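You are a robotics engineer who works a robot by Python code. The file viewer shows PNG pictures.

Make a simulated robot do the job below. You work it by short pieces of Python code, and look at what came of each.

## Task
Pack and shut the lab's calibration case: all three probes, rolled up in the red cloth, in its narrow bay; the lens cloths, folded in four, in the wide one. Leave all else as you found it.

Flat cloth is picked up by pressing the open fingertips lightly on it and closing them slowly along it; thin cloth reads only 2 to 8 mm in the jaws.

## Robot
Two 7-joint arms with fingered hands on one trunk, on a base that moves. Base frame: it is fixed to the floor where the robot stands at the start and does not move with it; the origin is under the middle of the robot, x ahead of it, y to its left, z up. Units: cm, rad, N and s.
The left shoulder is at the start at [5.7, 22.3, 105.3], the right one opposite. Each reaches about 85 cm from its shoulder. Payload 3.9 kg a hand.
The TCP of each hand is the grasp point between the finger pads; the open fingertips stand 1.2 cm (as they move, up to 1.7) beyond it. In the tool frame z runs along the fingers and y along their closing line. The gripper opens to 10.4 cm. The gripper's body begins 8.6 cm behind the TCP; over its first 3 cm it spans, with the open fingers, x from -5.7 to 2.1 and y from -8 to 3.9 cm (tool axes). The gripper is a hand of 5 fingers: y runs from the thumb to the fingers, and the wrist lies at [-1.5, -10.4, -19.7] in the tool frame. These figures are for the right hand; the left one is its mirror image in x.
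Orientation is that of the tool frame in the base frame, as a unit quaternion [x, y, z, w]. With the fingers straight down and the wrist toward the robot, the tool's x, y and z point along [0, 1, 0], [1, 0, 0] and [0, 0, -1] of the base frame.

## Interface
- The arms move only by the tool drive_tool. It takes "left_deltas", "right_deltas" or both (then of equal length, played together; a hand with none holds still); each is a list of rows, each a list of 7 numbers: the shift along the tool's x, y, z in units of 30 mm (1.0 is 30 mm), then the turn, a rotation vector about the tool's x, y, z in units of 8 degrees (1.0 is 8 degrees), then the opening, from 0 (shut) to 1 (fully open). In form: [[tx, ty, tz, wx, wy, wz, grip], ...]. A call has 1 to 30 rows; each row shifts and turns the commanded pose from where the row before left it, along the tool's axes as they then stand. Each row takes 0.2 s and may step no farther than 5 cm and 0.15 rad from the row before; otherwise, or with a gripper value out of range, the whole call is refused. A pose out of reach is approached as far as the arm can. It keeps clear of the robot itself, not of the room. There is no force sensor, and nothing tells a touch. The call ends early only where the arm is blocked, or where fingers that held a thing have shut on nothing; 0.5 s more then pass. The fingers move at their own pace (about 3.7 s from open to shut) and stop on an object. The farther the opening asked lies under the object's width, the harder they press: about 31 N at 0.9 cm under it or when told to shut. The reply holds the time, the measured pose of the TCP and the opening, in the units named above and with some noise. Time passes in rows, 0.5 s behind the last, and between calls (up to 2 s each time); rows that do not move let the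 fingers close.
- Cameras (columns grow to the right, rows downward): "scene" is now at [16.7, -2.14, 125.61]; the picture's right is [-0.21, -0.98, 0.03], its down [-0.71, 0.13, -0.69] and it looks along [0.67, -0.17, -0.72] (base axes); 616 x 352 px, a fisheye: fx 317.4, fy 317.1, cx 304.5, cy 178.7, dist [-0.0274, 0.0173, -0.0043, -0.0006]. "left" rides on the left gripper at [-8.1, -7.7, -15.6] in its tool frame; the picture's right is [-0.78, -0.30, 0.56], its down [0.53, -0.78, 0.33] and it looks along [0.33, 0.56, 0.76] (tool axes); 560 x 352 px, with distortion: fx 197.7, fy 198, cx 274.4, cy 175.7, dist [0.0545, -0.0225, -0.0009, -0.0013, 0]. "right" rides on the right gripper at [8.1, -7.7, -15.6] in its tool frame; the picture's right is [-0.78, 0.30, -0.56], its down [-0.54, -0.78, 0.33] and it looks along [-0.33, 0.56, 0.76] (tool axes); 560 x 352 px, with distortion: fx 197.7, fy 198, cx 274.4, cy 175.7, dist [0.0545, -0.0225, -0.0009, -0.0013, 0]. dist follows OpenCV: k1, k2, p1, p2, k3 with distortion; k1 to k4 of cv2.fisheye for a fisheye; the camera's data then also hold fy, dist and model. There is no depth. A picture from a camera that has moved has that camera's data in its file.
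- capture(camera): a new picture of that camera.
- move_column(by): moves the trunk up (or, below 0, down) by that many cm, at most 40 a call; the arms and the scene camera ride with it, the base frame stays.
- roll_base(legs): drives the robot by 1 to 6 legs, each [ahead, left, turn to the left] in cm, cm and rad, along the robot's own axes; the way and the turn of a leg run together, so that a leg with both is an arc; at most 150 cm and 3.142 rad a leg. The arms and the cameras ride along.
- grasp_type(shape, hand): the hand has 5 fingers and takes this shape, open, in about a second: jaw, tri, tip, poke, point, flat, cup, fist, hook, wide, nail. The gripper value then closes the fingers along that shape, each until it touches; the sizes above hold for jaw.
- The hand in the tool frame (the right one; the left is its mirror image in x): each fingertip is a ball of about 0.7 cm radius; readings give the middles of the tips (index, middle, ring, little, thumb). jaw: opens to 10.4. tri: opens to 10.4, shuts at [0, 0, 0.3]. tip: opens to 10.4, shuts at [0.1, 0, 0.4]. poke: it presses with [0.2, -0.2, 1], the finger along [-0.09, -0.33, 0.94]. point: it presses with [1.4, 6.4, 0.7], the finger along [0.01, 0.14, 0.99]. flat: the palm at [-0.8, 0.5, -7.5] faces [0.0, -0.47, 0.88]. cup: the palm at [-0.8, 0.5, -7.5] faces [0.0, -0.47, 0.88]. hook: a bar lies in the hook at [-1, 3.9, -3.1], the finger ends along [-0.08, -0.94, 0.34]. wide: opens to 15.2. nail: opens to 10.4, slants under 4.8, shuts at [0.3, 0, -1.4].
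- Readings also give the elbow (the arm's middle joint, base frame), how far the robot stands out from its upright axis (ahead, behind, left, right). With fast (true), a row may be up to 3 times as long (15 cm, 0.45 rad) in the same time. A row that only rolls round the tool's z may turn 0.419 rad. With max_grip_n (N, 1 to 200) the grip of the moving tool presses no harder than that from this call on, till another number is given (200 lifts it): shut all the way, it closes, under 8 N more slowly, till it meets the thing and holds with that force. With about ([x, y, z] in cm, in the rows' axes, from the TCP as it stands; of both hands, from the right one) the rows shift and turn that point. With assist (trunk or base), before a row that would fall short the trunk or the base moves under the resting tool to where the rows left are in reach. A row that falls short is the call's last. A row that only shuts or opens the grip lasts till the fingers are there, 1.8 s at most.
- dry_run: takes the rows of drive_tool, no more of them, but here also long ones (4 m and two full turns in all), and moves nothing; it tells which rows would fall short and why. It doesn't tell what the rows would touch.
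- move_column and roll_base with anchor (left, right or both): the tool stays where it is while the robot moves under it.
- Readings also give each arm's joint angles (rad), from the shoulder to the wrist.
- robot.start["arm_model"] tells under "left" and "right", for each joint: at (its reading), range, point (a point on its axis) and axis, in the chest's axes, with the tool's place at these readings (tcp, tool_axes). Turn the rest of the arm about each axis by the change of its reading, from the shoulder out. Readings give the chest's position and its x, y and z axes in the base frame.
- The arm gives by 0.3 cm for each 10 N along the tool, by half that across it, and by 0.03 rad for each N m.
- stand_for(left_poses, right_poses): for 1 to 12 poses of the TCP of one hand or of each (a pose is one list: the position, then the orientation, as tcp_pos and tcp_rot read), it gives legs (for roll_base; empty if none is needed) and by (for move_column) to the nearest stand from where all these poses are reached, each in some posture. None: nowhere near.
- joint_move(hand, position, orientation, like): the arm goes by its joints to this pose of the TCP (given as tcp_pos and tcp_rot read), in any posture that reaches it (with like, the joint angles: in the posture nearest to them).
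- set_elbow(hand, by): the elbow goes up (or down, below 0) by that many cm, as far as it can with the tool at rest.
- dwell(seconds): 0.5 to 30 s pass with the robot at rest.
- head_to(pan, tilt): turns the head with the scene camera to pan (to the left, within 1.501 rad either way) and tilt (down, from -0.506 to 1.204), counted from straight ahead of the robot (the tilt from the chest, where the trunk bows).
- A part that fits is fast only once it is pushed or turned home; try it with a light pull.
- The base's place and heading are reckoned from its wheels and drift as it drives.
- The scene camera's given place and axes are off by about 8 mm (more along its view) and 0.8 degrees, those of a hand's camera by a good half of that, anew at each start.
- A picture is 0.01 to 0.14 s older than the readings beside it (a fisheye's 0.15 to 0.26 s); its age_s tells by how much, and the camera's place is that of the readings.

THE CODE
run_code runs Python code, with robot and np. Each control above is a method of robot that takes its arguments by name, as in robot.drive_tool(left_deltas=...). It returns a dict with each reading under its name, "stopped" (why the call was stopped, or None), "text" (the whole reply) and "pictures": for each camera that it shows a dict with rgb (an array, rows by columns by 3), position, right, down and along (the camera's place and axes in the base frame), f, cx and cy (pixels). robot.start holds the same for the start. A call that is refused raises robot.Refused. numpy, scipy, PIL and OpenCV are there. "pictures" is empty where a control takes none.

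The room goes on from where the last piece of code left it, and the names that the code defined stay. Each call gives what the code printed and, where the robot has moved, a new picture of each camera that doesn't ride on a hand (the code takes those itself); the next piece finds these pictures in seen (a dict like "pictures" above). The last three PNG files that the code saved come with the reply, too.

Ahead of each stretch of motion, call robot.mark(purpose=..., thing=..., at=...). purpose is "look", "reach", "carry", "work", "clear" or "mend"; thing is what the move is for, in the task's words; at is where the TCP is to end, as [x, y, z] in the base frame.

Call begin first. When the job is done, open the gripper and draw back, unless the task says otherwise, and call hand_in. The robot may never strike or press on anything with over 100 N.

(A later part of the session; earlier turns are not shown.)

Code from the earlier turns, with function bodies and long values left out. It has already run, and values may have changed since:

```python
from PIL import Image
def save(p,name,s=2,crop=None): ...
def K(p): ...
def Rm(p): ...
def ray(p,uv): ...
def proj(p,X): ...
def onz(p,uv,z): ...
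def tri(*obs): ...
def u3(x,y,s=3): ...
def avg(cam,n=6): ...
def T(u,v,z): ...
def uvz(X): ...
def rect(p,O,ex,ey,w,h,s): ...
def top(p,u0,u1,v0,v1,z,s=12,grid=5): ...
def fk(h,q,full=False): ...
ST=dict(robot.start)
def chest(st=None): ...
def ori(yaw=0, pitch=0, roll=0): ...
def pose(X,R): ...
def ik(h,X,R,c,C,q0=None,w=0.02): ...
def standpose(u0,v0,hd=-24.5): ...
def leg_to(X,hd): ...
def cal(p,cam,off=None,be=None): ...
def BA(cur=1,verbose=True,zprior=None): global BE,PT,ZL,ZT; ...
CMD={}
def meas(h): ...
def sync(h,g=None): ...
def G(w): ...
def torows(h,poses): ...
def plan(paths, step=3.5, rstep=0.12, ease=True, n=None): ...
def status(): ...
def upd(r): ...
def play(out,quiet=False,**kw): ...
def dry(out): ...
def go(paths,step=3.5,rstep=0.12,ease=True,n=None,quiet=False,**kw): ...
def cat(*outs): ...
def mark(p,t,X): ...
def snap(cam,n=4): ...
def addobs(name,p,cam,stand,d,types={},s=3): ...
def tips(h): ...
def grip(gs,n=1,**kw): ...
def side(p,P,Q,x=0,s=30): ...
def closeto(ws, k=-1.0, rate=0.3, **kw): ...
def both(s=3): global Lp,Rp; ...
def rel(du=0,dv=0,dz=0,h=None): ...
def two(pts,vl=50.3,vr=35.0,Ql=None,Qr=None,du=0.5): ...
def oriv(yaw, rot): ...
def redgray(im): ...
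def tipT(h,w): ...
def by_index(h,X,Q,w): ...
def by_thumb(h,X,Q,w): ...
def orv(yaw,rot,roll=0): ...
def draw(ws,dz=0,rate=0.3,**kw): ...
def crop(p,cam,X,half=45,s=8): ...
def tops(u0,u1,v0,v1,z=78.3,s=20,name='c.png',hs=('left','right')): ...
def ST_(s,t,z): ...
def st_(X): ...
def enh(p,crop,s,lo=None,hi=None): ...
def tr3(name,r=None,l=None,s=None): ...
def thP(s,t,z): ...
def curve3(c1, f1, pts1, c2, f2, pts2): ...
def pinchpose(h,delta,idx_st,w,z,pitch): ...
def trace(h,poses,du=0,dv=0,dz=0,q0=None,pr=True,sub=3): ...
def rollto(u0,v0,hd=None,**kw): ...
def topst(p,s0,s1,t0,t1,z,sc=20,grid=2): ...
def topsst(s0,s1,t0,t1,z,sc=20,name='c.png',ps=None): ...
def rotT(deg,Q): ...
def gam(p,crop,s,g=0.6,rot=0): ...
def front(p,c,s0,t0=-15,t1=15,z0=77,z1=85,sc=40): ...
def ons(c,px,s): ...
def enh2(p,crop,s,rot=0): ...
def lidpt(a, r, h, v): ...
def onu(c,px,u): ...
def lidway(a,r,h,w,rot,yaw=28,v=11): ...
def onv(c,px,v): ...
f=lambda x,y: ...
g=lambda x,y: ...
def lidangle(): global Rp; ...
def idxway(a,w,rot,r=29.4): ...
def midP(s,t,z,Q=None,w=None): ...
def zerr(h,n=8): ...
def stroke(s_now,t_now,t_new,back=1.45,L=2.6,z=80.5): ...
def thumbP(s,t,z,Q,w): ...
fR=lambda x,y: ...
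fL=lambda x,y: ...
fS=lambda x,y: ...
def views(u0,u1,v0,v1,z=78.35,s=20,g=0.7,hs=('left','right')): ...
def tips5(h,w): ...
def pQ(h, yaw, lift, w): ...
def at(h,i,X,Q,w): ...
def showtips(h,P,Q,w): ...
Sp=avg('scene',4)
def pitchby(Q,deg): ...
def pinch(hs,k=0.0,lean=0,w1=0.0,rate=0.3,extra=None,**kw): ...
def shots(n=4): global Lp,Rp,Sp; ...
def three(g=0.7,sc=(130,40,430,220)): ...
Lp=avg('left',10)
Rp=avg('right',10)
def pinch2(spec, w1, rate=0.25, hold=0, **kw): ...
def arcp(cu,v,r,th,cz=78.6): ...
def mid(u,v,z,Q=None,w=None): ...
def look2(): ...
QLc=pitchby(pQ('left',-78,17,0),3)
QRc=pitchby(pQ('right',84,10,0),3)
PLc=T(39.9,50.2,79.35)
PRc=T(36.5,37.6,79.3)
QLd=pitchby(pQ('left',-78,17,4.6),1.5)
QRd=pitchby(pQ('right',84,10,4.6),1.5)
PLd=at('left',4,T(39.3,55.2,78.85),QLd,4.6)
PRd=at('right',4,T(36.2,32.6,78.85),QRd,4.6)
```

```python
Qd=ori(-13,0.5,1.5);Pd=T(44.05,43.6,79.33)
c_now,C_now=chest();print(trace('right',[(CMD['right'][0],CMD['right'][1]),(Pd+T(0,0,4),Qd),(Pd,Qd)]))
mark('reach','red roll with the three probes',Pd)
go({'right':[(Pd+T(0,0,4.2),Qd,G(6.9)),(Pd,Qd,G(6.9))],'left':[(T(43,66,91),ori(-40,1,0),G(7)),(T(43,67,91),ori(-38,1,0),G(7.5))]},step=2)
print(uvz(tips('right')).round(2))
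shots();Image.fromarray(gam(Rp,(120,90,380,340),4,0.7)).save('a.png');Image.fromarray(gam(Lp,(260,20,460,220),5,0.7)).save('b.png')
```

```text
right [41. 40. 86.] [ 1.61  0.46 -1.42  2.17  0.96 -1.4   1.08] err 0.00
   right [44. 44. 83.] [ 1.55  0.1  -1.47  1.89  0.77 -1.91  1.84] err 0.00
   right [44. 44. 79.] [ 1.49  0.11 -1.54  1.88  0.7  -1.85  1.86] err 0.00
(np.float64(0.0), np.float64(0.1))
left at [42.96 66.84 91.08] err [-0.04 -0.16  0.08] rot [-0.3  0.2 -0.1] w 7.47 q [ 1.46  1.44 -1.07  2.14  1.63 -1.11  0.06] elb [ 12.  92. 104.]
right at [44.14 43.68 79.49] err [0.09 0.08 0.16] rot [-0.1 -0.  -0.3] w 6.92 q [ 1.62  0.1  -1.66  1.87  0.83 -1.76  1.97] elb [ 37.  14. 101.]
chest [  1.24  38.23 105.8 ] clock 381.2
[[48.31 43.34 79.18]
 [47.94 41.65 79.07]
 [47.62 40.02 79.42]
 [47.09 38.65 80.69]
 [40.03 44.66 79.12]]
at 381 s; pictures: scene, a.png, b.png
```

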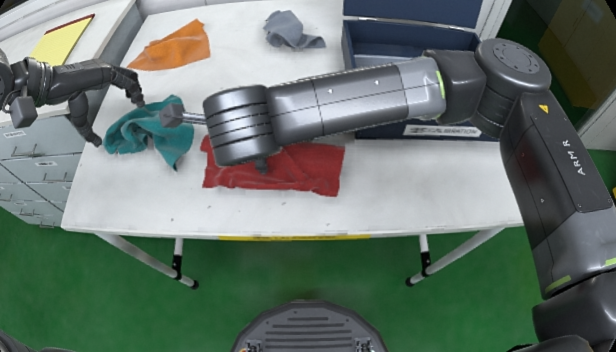

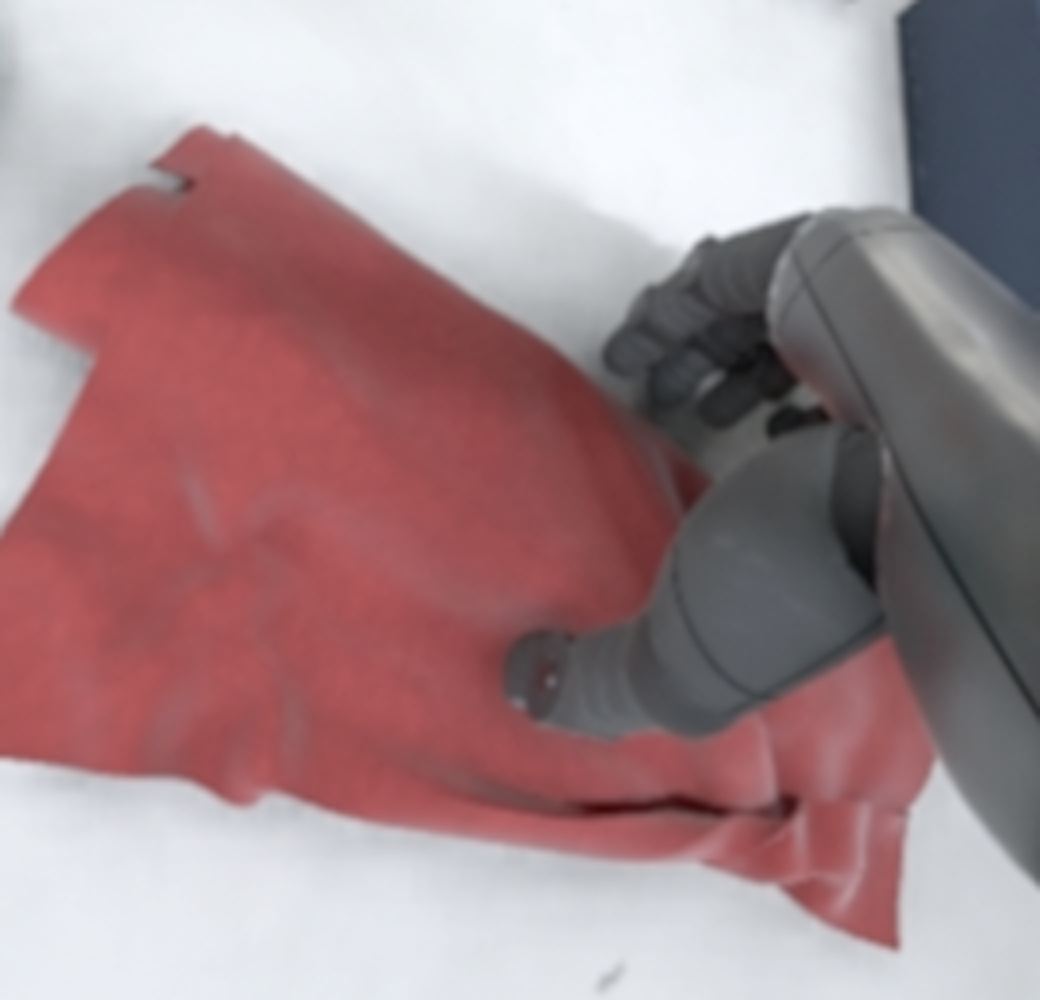

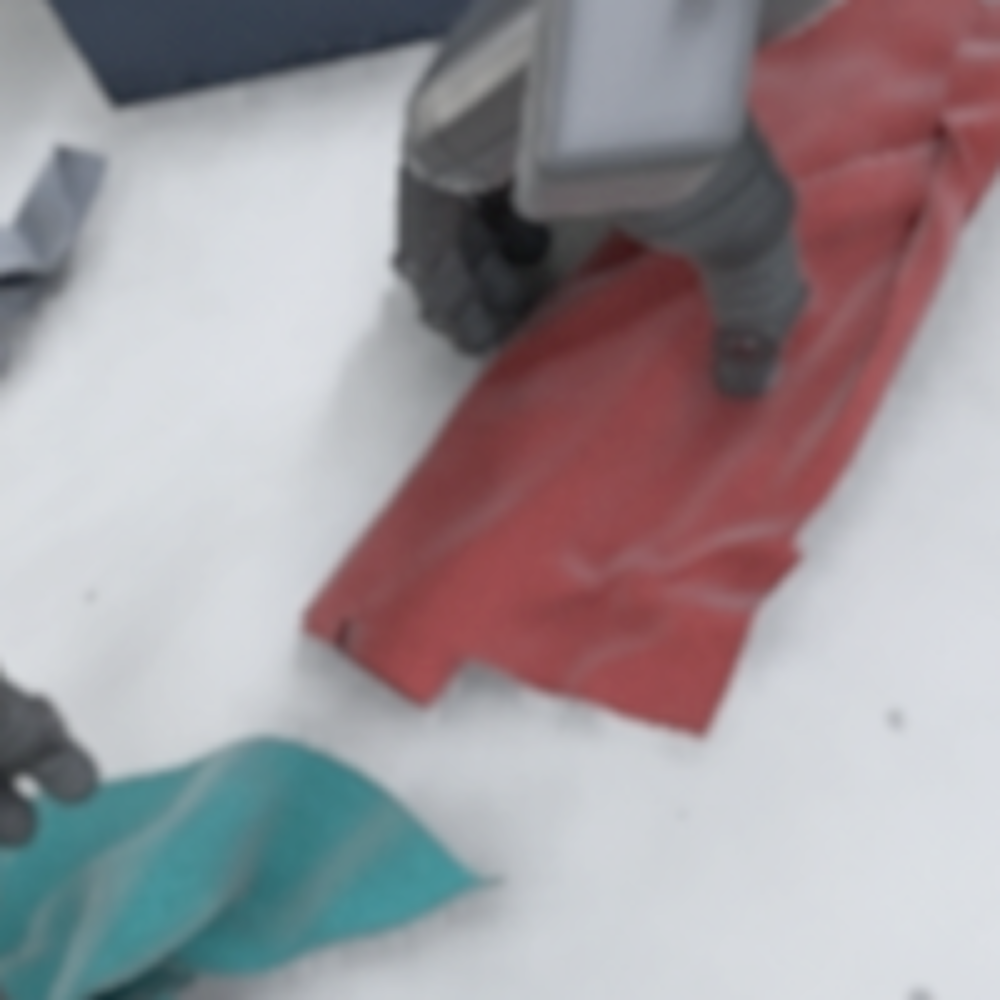

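```python
go({'right':[(Pd+T(-0.15,0,-0.08),Qd,G(4.2))]},n=8,ease=False,max_grip_n=8,quiet=True); print(ST['right_gripper_width'])
grip({'right':0.0},n=2,max_grip_n=8)
print(uvz(tips('right')).round(2))
shots();Image.fromarray(gam(Rp,(120,90,380,340),4,0.7)).save('a.png');Image.fromarray(gam(Lp,(260,20,460,220),5,0.7)).save('b.png')
```

```text
4.84
left at [42.95 66.84 91.06] err [-0.05 -0.16  0.06] rot [-0.3  0.3 -0.1] w 7.47 q [ 1.46  1.44 -1.07  2.14  1.63 -1.11  0.06] elb [ 12.  92. 104.]
right at [44.01 43.68 79.4 ] err [0.11 0.08 0.15] rot [-0.1 -0.  -0.2] w 4.69 q [ 1.62  0.1  -1.66  1.88  0.82 -1.76  1.98] elb [ 37.  14. 101.]
chest [  1.23  38.22 105.8 ] clock 384.4
[[47.2  43.59 78.98]
 [46.88 41.89 79.08]
 [46.17 40.42 79.3 ]
 [45.7  38.75 80.59]
 [40.97 44.43 79.02]]
at 384 s; pictures: scene, a.png, b.png
```

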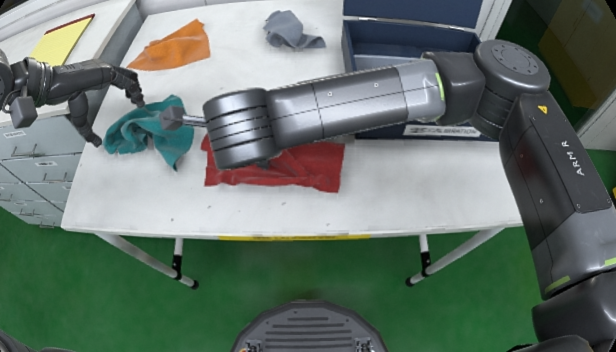

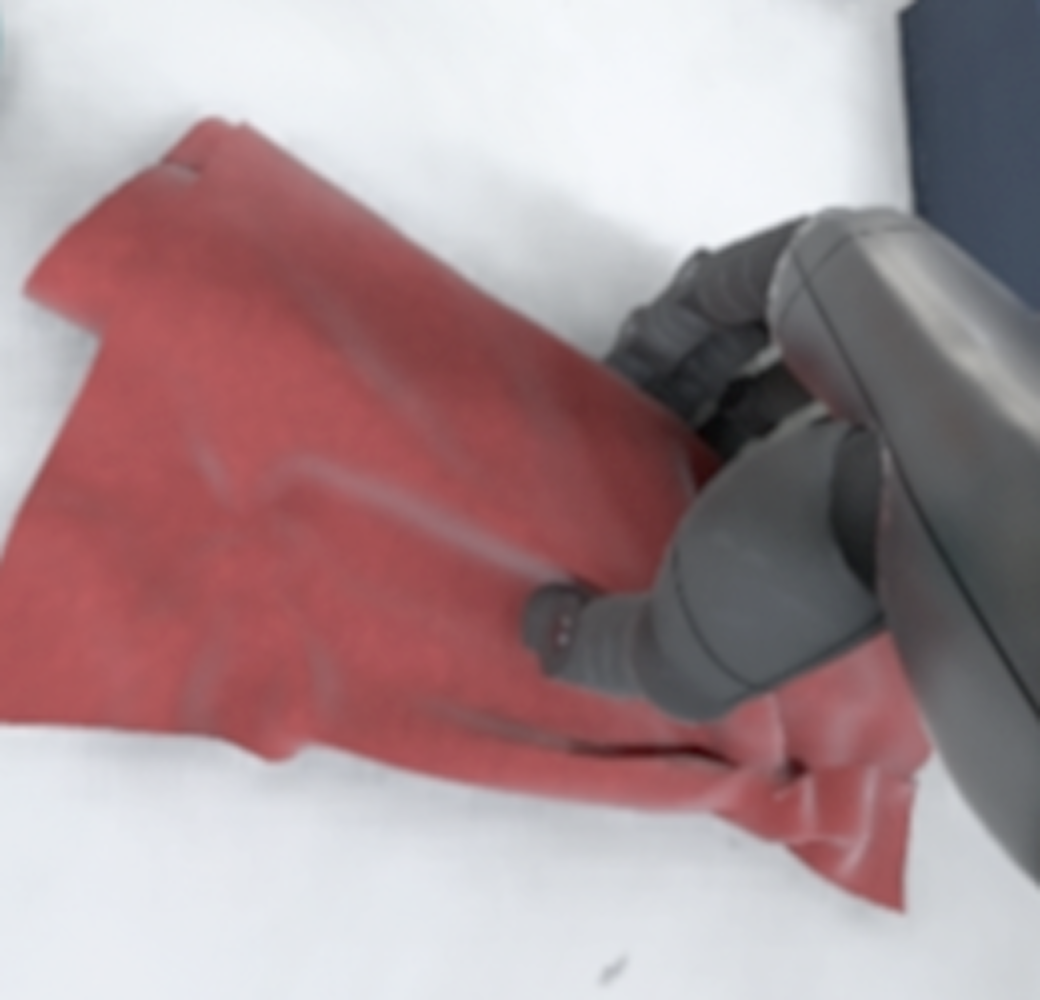

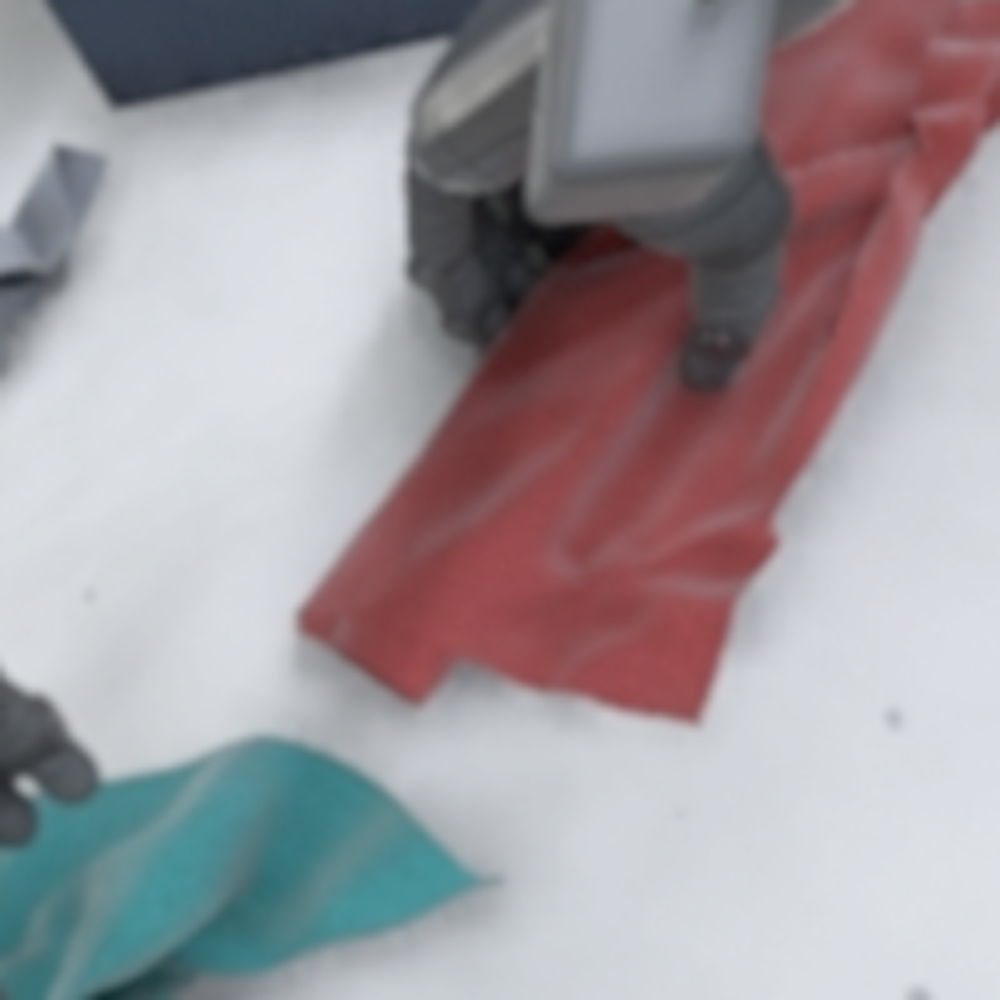

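```python
Qe=ori(1,0.5,1.5)
mark('work','tuck the red cloth\'s end under the roll',T(58,45,84.3))
go({'right':[(T(46.5,44.8,79.35),ori(-6,0.5,1.5),None),(T(53,45.0,79.4),Qe,None),(T(57.5,45.0,80.0),Qe,None),(T(58.5,45.0,84.0),Qe,None)]},step=1.1)
print(uvz(tips('right')).round(2))
shots();Image.fromarray(gam(Rp,(120,90,380,340),4,0.7)).save('a.png');Image.fromarray(gam(Lp,(220,20,420,200),5,0.7)).save('b.png');Image.fromarray(gam(Sp,(190,50,360,160),7,0.7)).save('c.png')
```

```text
left at [42.96 66.84 91.04] err [-0.04 -0.16  0.04] rot [-0.3  0.3 -0.1] w 7.47 q [ 1.45  1.44 -1.07  2.14  1.63 -1.11  0.06] elb [ 12.  92. 104.]
right at [58.65 45.07 84.16] err [0.15 0.07 0.16] rot [-0.   0.1 -0.3] w 4.67 q [ 1.73  0.09 -1.6   1.4   0.93 -1.35  1.37] elb [ 38.  14. 105.]
chest [  1.26  38.23 105.87] clock 388.9
[[61.79 45.78 83.76]
 [61.7  44.05 83.74]
 [61.49 42.29 83.97]
 [61.36 40.76 85.22]
 [55.52 45.07 83.79]]
at 389 s; pictures: scene, a.png, b.png, c.png
```

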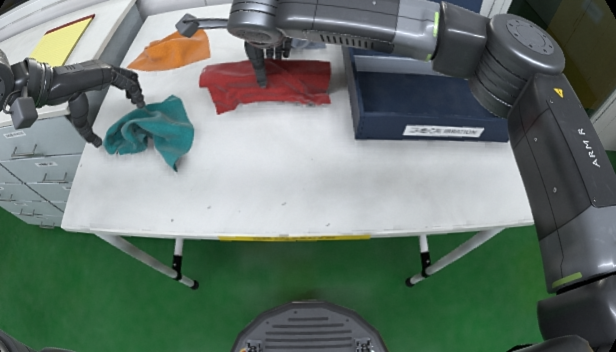

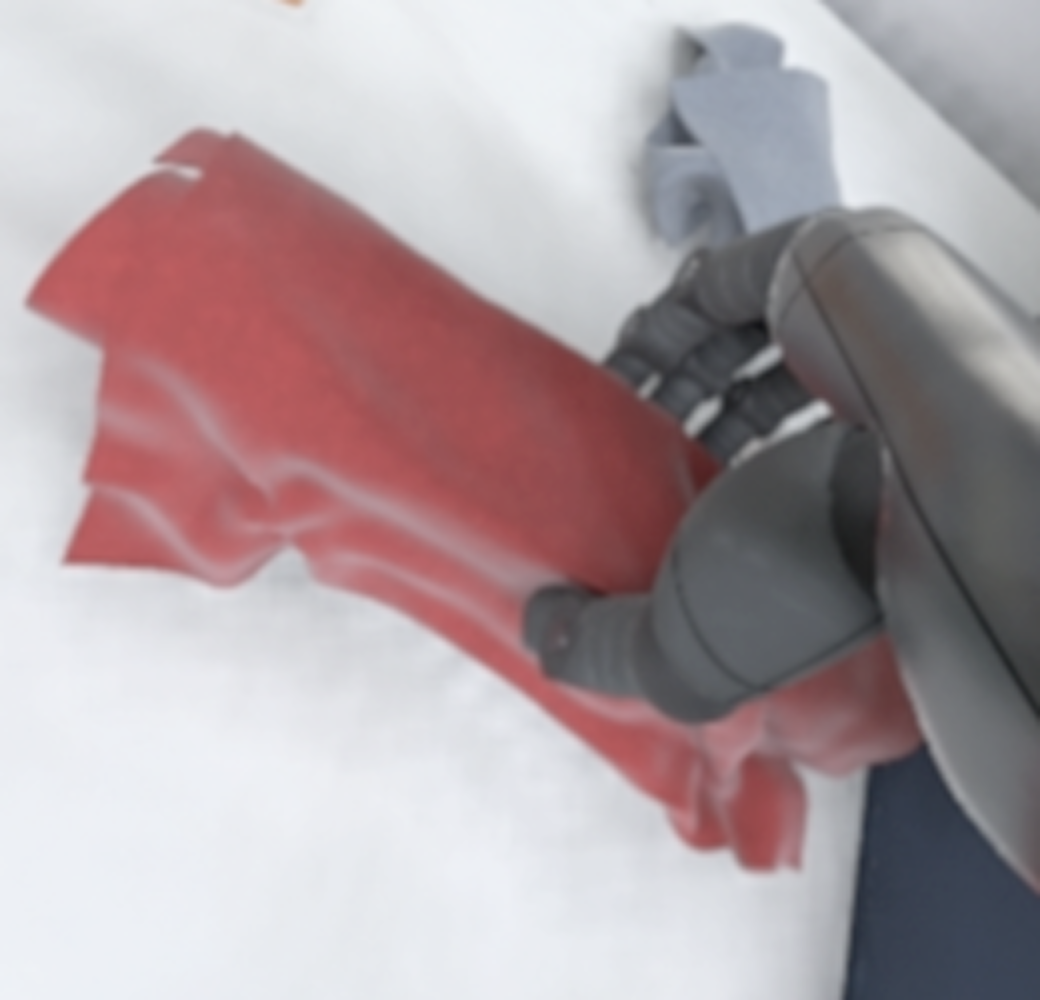

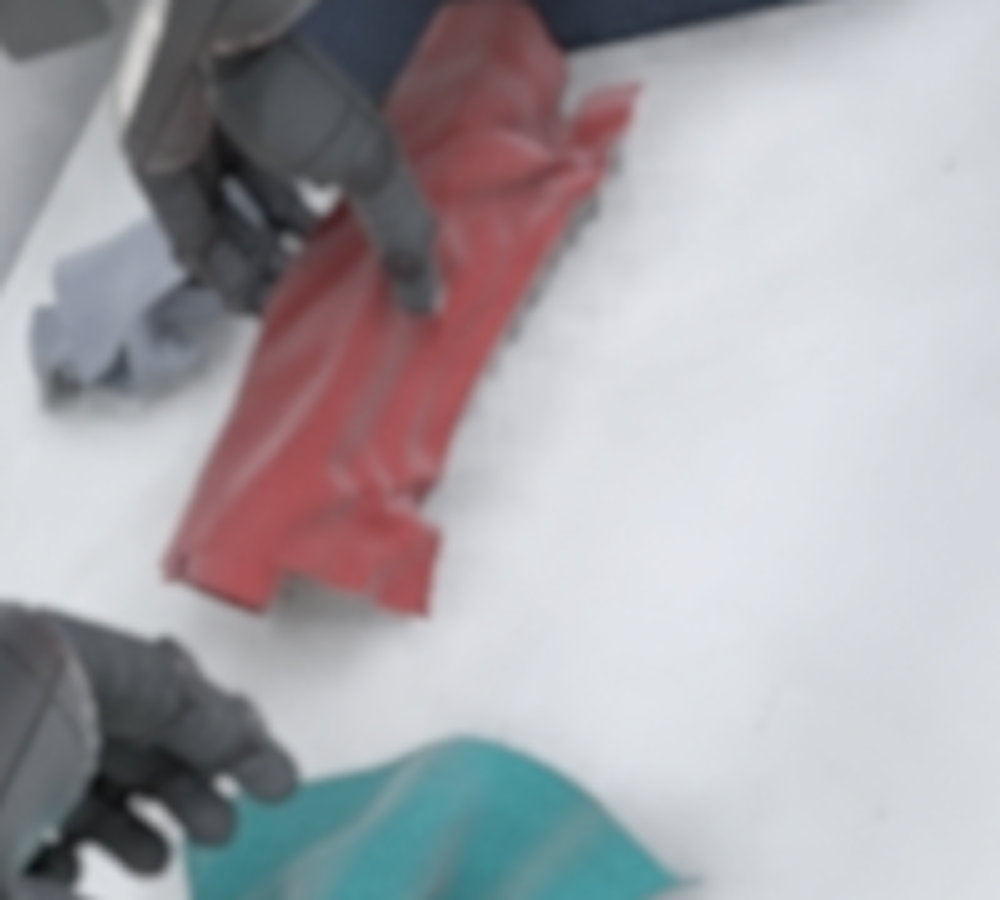

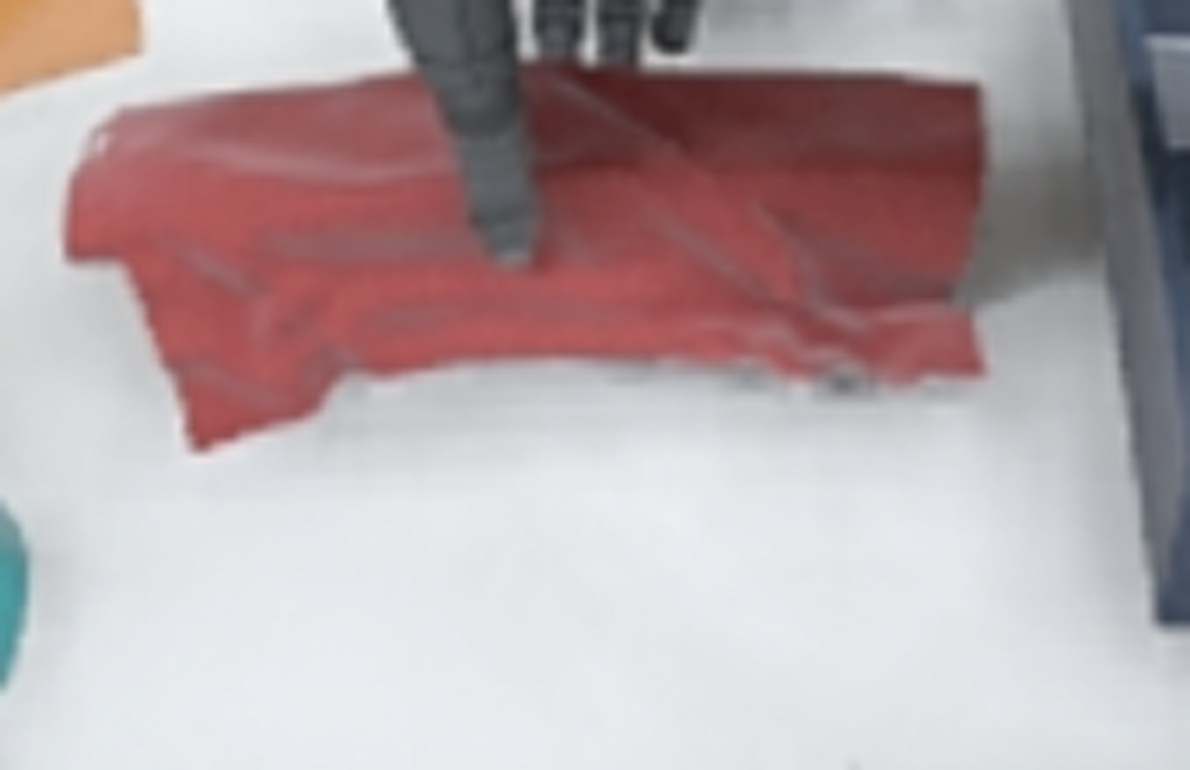

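```python
def T3(name,r=None,l=None,s=None):
    obs=[(cal(p,c),q) for p,c,q in((Rp,'right',r),(Lp,'left',l),(Sp,'scene',s)) if q is not None]
    X,e=tri(*obs); print(name,uvz(X).round(2),e); return X
T3('tail L',(136.5,230.8),(305.6,142.8),(218.6,114.6))
T3('tail R',(320.5,307),(348,37.2),(331,103.6))
T3('near fold L',(126.5,165.3),(272.6,142),(199.5,86.6))
T3('wave',(192,226),(305,118),(239,103))
Image.fromarray(gam(Rp,(250,240,350,320),10,0.6)).save('a.png');Image.fromarray(gam(Lp,(290,15,370,100),10,0.6)).save('b.png')
```

```text
tail L [53.28 54.17 77.74] [1.6, 0.7, 0.7]
tail R [53.65 32.39 79.34] [2.9, 2.2, 0.2]
near fold L [56.39 57.26 82.76] [0.7, 0.5, 0.7]
wave [55.27 50.01 78.73] [2.3, 1.1, 0.3]
at 389 s; pictures: a.png, b.png
```

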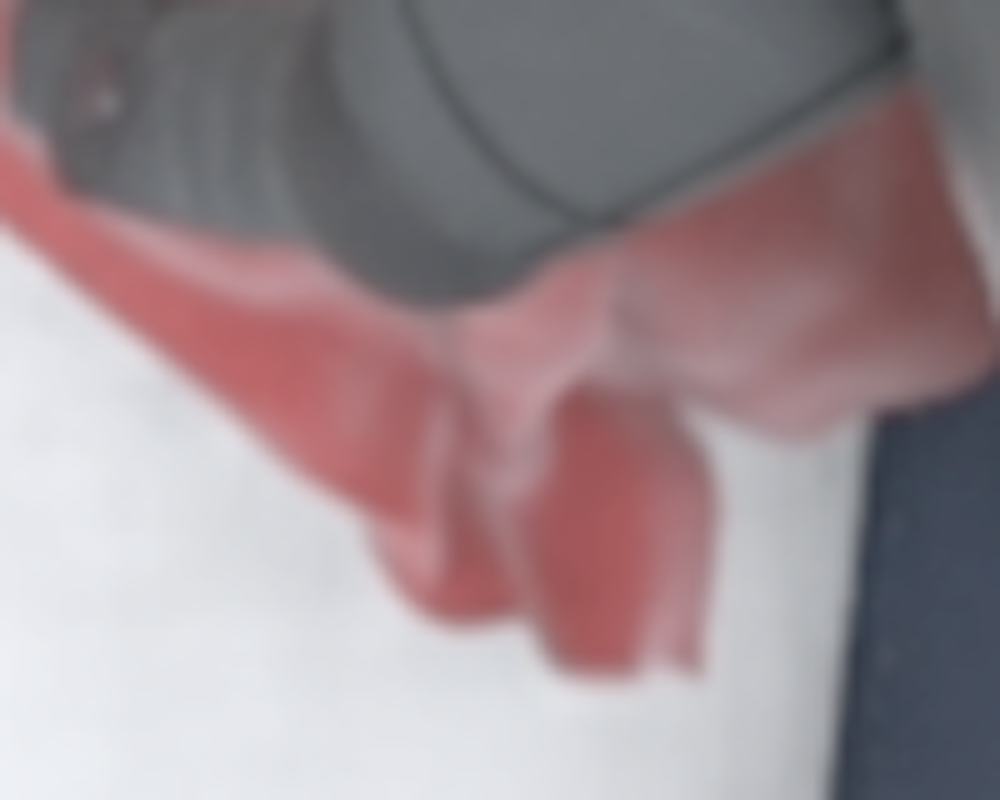

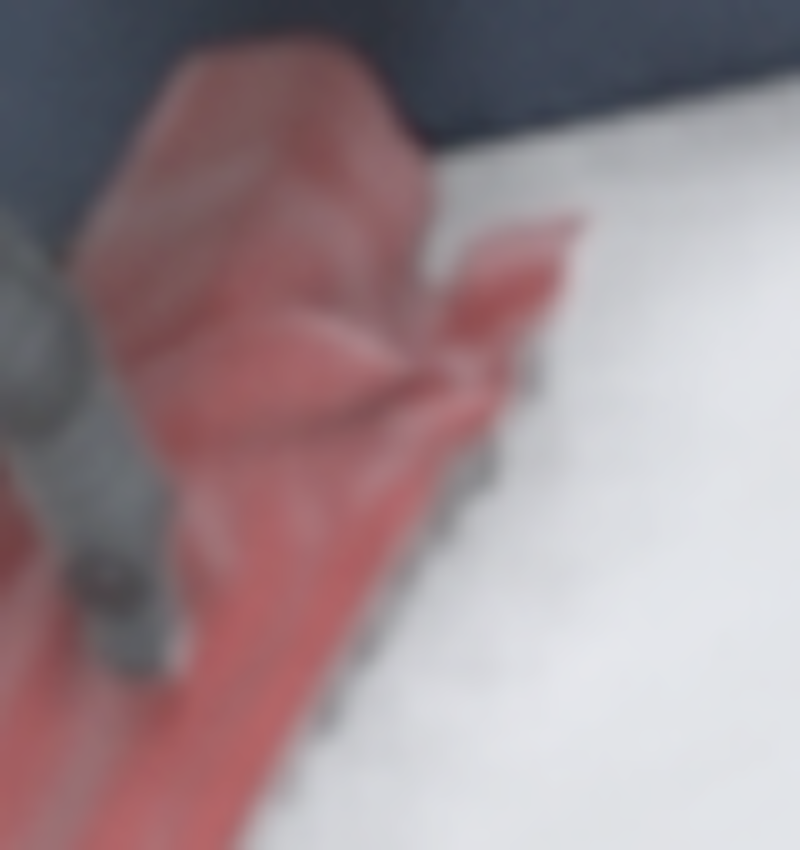

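```python
go({'right':[(T(58.0,45.0,86.6),Qe,None)]},n=5)
shots();Image.fromarray(gam(Rp,(120,90,380,340),4,0.7)).save('a.png');Image.fromarray(gam(Lp,(220,0,420,200),5,0.7)).save('b.png');Image.fromarray(gam(Sp,(190,40,360,150),7,0.7)).save('c.png')
```

```text
left at [42.96 66.84 91.06] err [-0.04 -0.16  0.06] rot [-0.3  0.3 -0.1] w 7.47 q [ 1.45  1.44 -1.07  2.14  1.63 -1.11  0.06] elb [ 12.  92. 104.]
right at [58.16 45.13 86.73] err [0.16 0.13 0.13] rot [-0.   0.1 -0.3] w 4.67 q [ 1.76  0.1  -1.57  1.42  0.96 -1.39  1.36] elb [ 38.  14. 106.]
chest [  1.26  38.23 105.87] clock 393.0
at 394 s; pictures: scene, a.png, b.png, c.png
```

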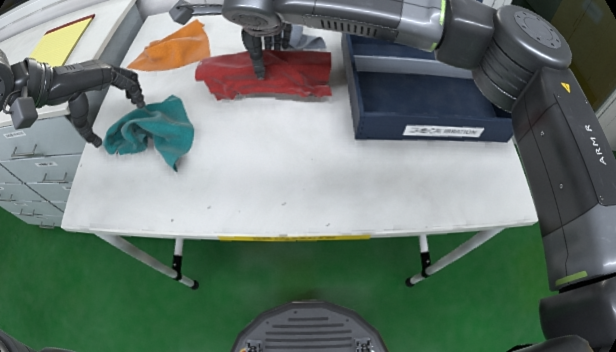

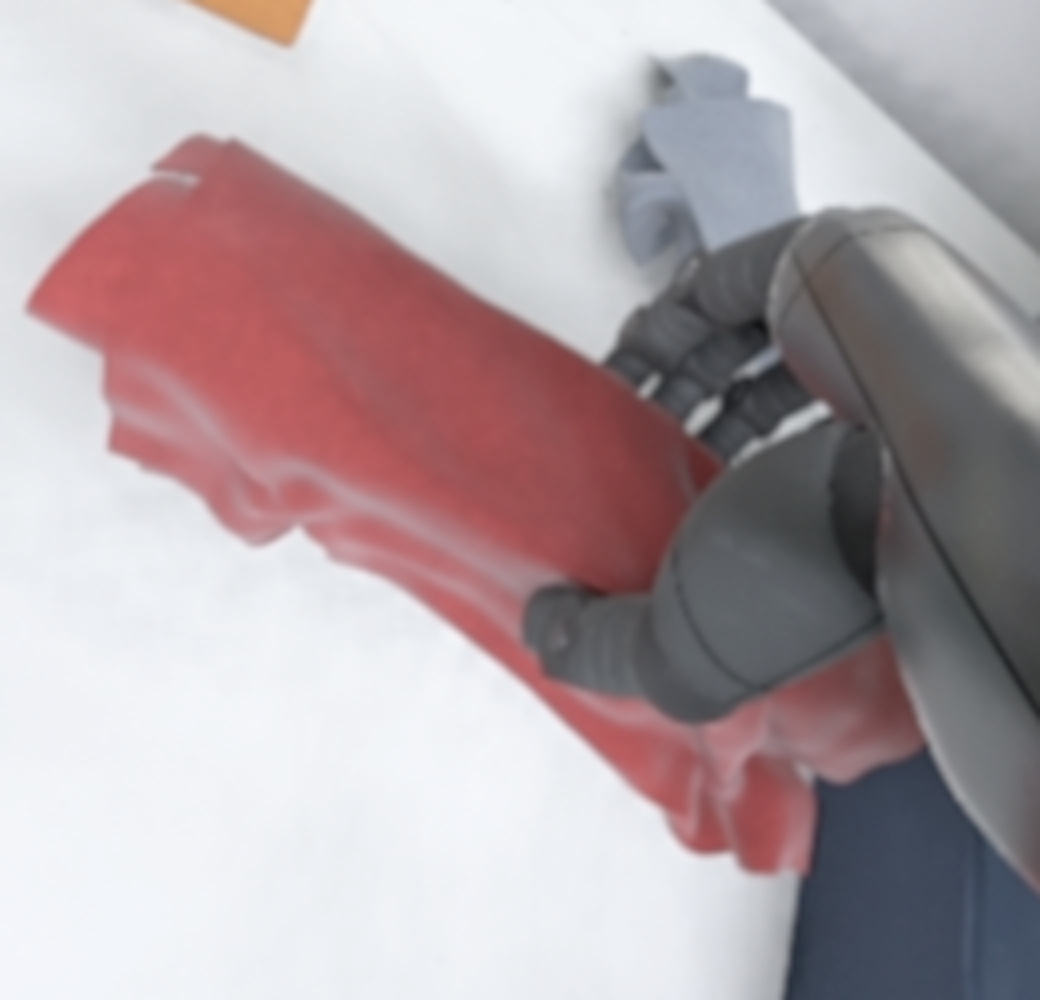

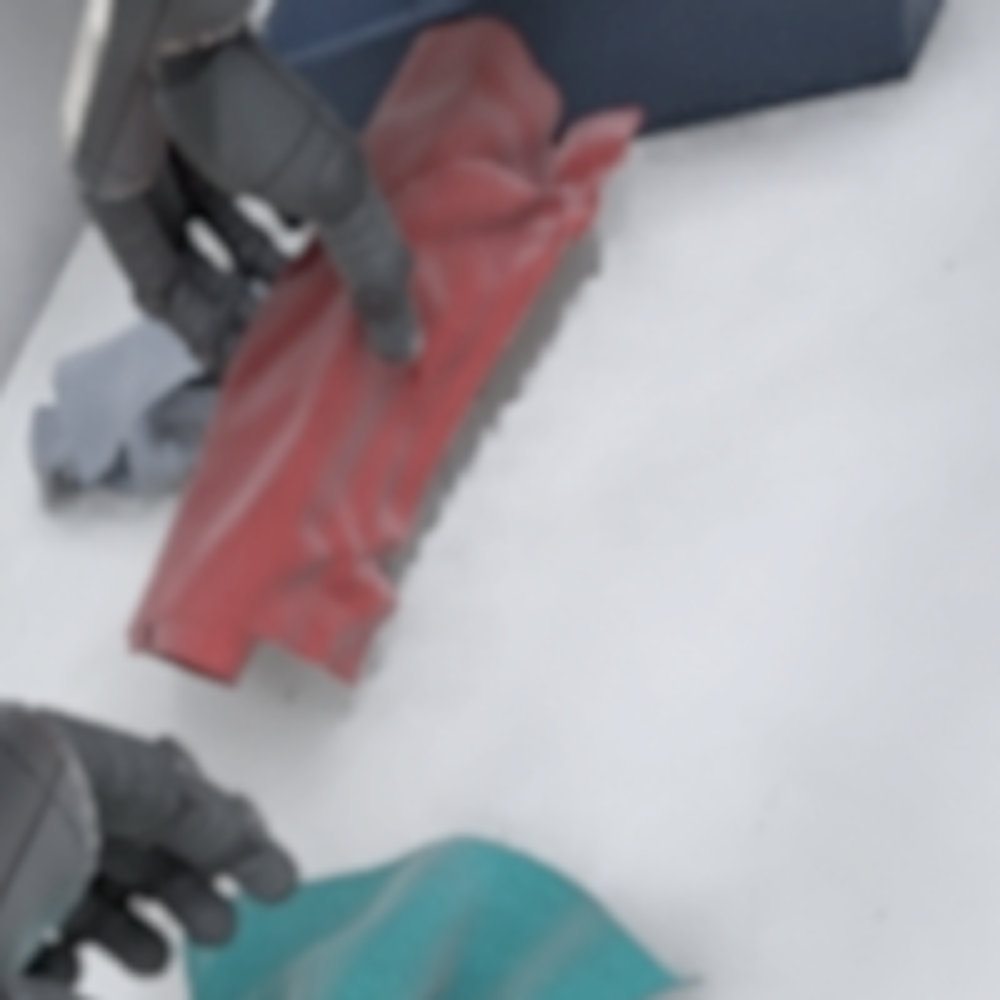

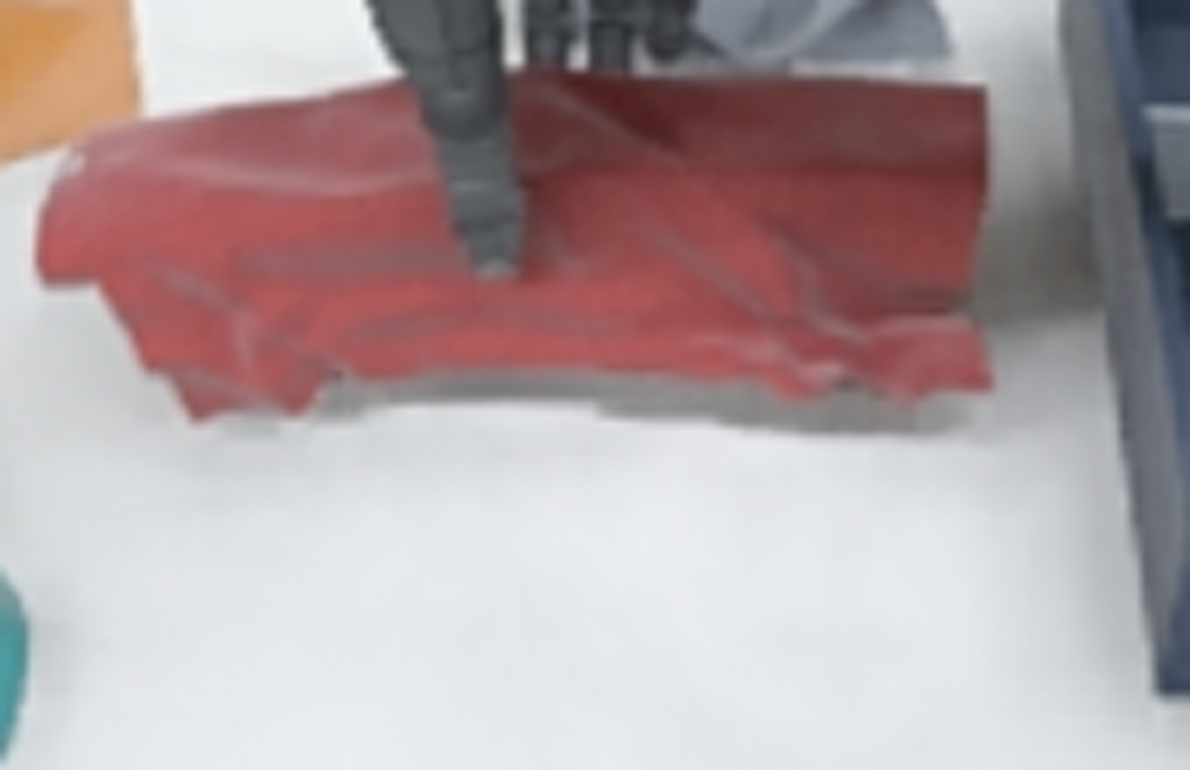

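```python
mark('work','tuck the red cloth\'s end under the roll',T(45.5,45,79.5))
go({'right':[(T(57.5,45.0,84.6),Qe,None),(T(55.0,45.0,83.0),Qe,None),(T(51.0,45.0,81.8),Qe,None)]},step=0.9)
shots();Image.fromarray(gam(Rp,(120,90,380,340),4,0.7)).save('a.png');Image.fromarray(gam(Lp,(230,0,430,200),5,0.7)).save('b.png');Image.fromarray(gam(Sp,(190,70,360,180),7,0.7)).save('c.png')
```

```text
left at [42.95 66.84 91.06] err [-0.05 -0.16  0.06] rot [-0.3  0.3 -0.1] w 7.47 q [ 1.45  1.44 -1.07  2.14  1.63 -1.11  0.06] elb [ 12.  92. 104.]
right at [51.18 45.15 81.92] err [0.18 0.15 0.12] rot [-0.1 -0.  -0.3] w 4.67 q [ 1.69  0.14 -1.63  1.69  0.86 -1.47  1.59] elb [ 37.  13. 104.]
chest [  1.24  38.23 105.86] clock 396.6
at 397 s; pictures: scene, a.png, b.png, c.png
```

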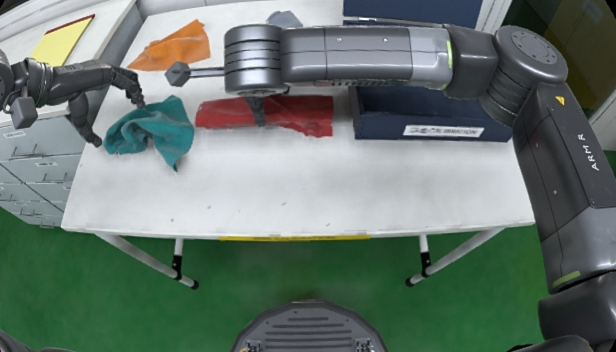

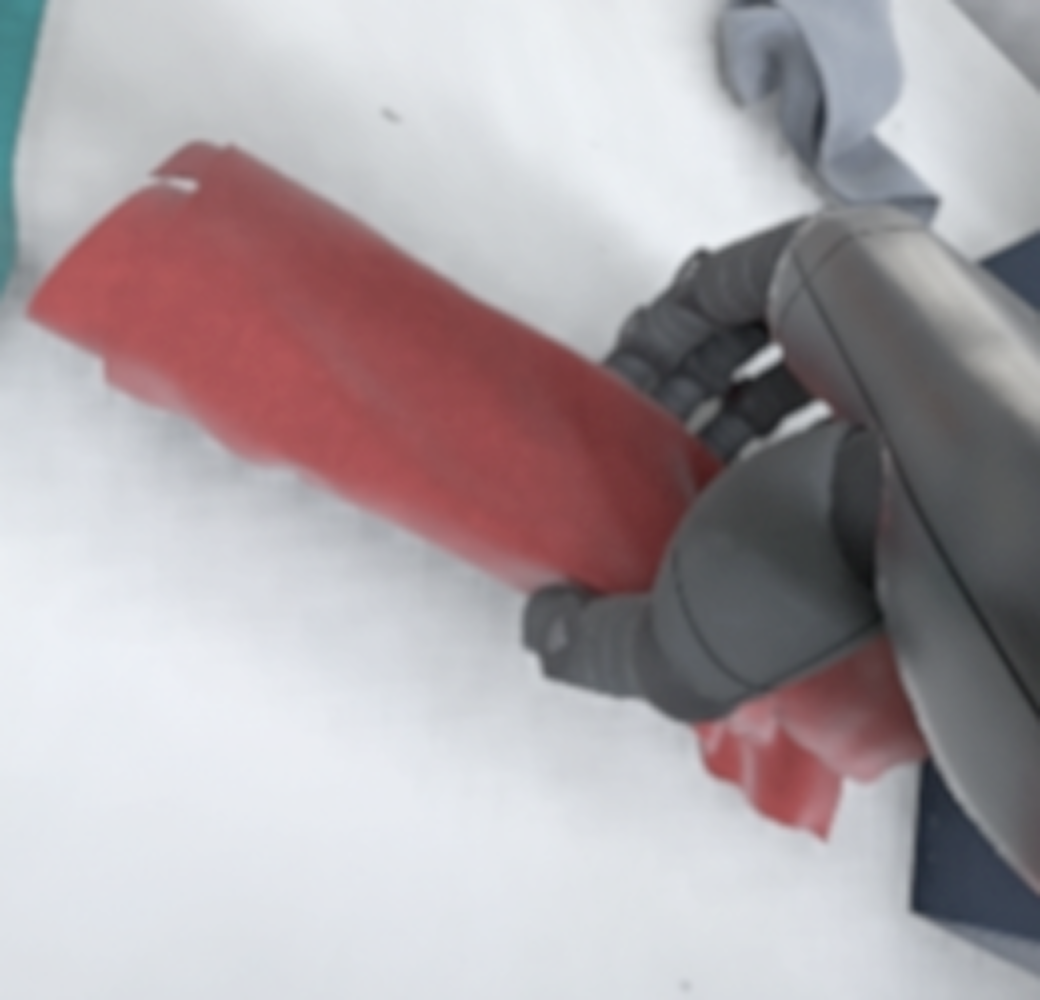

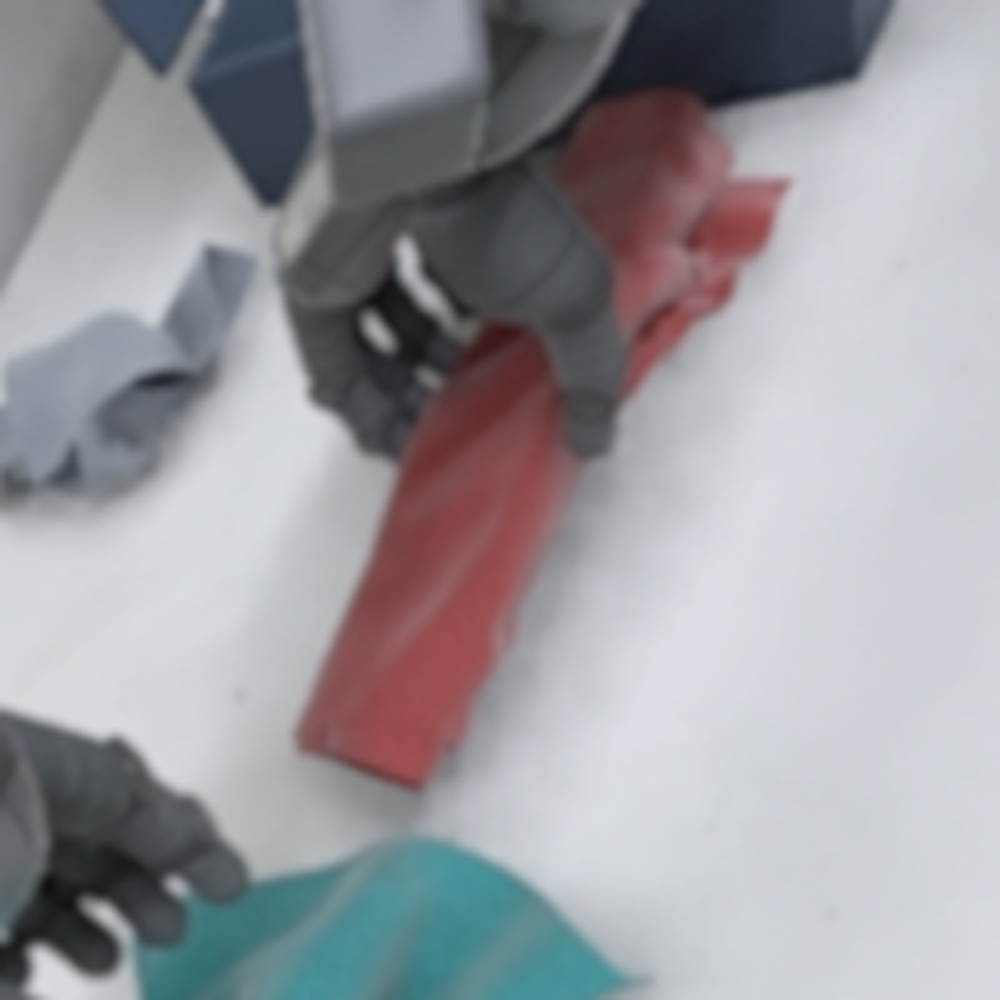

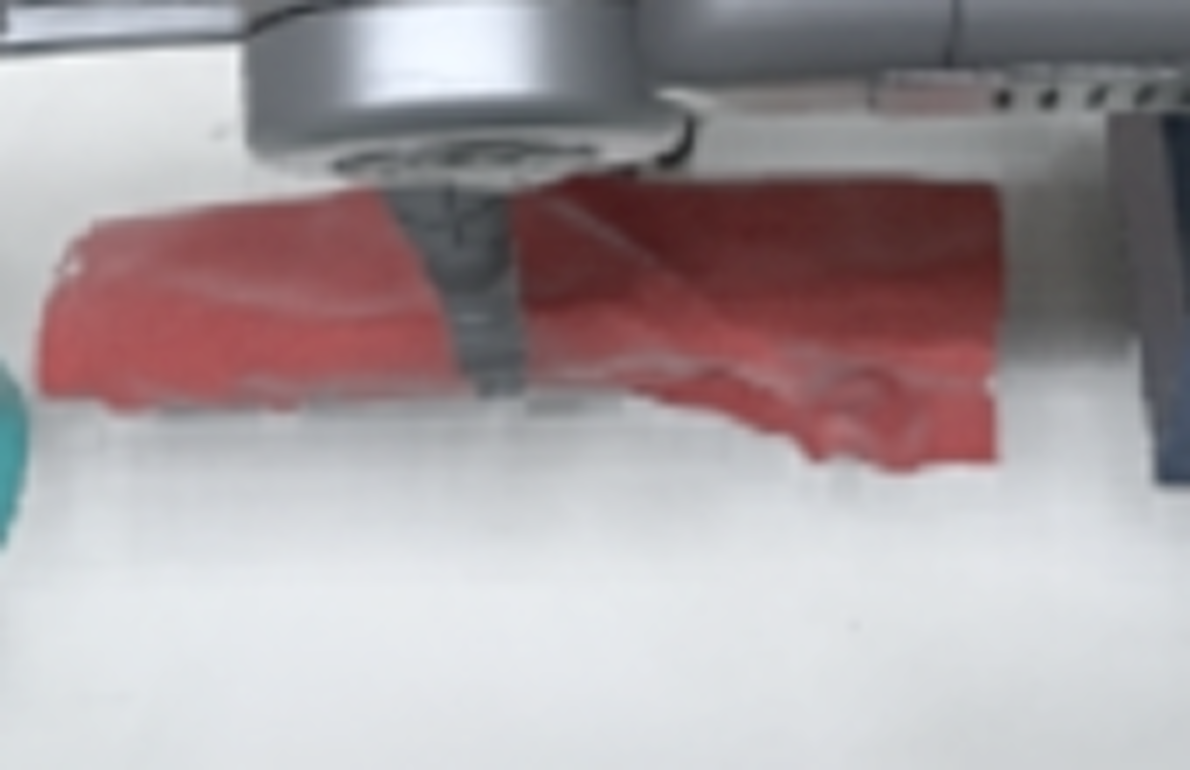

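```python
go({'right':[(T(49.0,45.0,80.6),Qe,None),(T(47.0,45.0,79.7),Qe,None),(T(44.0,45.0,79.42),Qe,None)]},step=0.8)
print(uvz(tips('right')).round(2))
shots();Image.fromarray(gam(Rp,(120,90,380,340),4,0.7)).save('a.png');Image.fromarray(gam(Lp,(270,20,470,220),5,0.7)).save('b.png');Image.fromarray(gam(Sp,(190,90,360,200),7,0.7)).save('c.png')
```

```text
left at [42.96 66.83 91.06] err [-0.04 -0.17  0.06] rot [-0.3  0.3 -0.1] w 7.47 q [ 1.46  1.44 -1.07  2.14  1.63 -1.12  0.06] elb [ 12.  92. 104.]
right at [44.15 45.15 79.63] err [0.15 0.15 0.21] rot [ 0.1  0.  -0.4] w 4.67 q [ 1.66  0.14 -1.69  1.9   0.81 -1.59  1.79] elb [ 37.  13. 102.]
chest [  1.25  38.23 105.78] clock 401.9
[[47.42 45.84 79.31]
 [47.19 44.13 79.22]
 [46.99 42.37 79.44]
 [46.85 40.84 80.68]
 [41.02 45.16 79.25]]
at 402 s; pictures: scene, a.png, b.png, c.png
```

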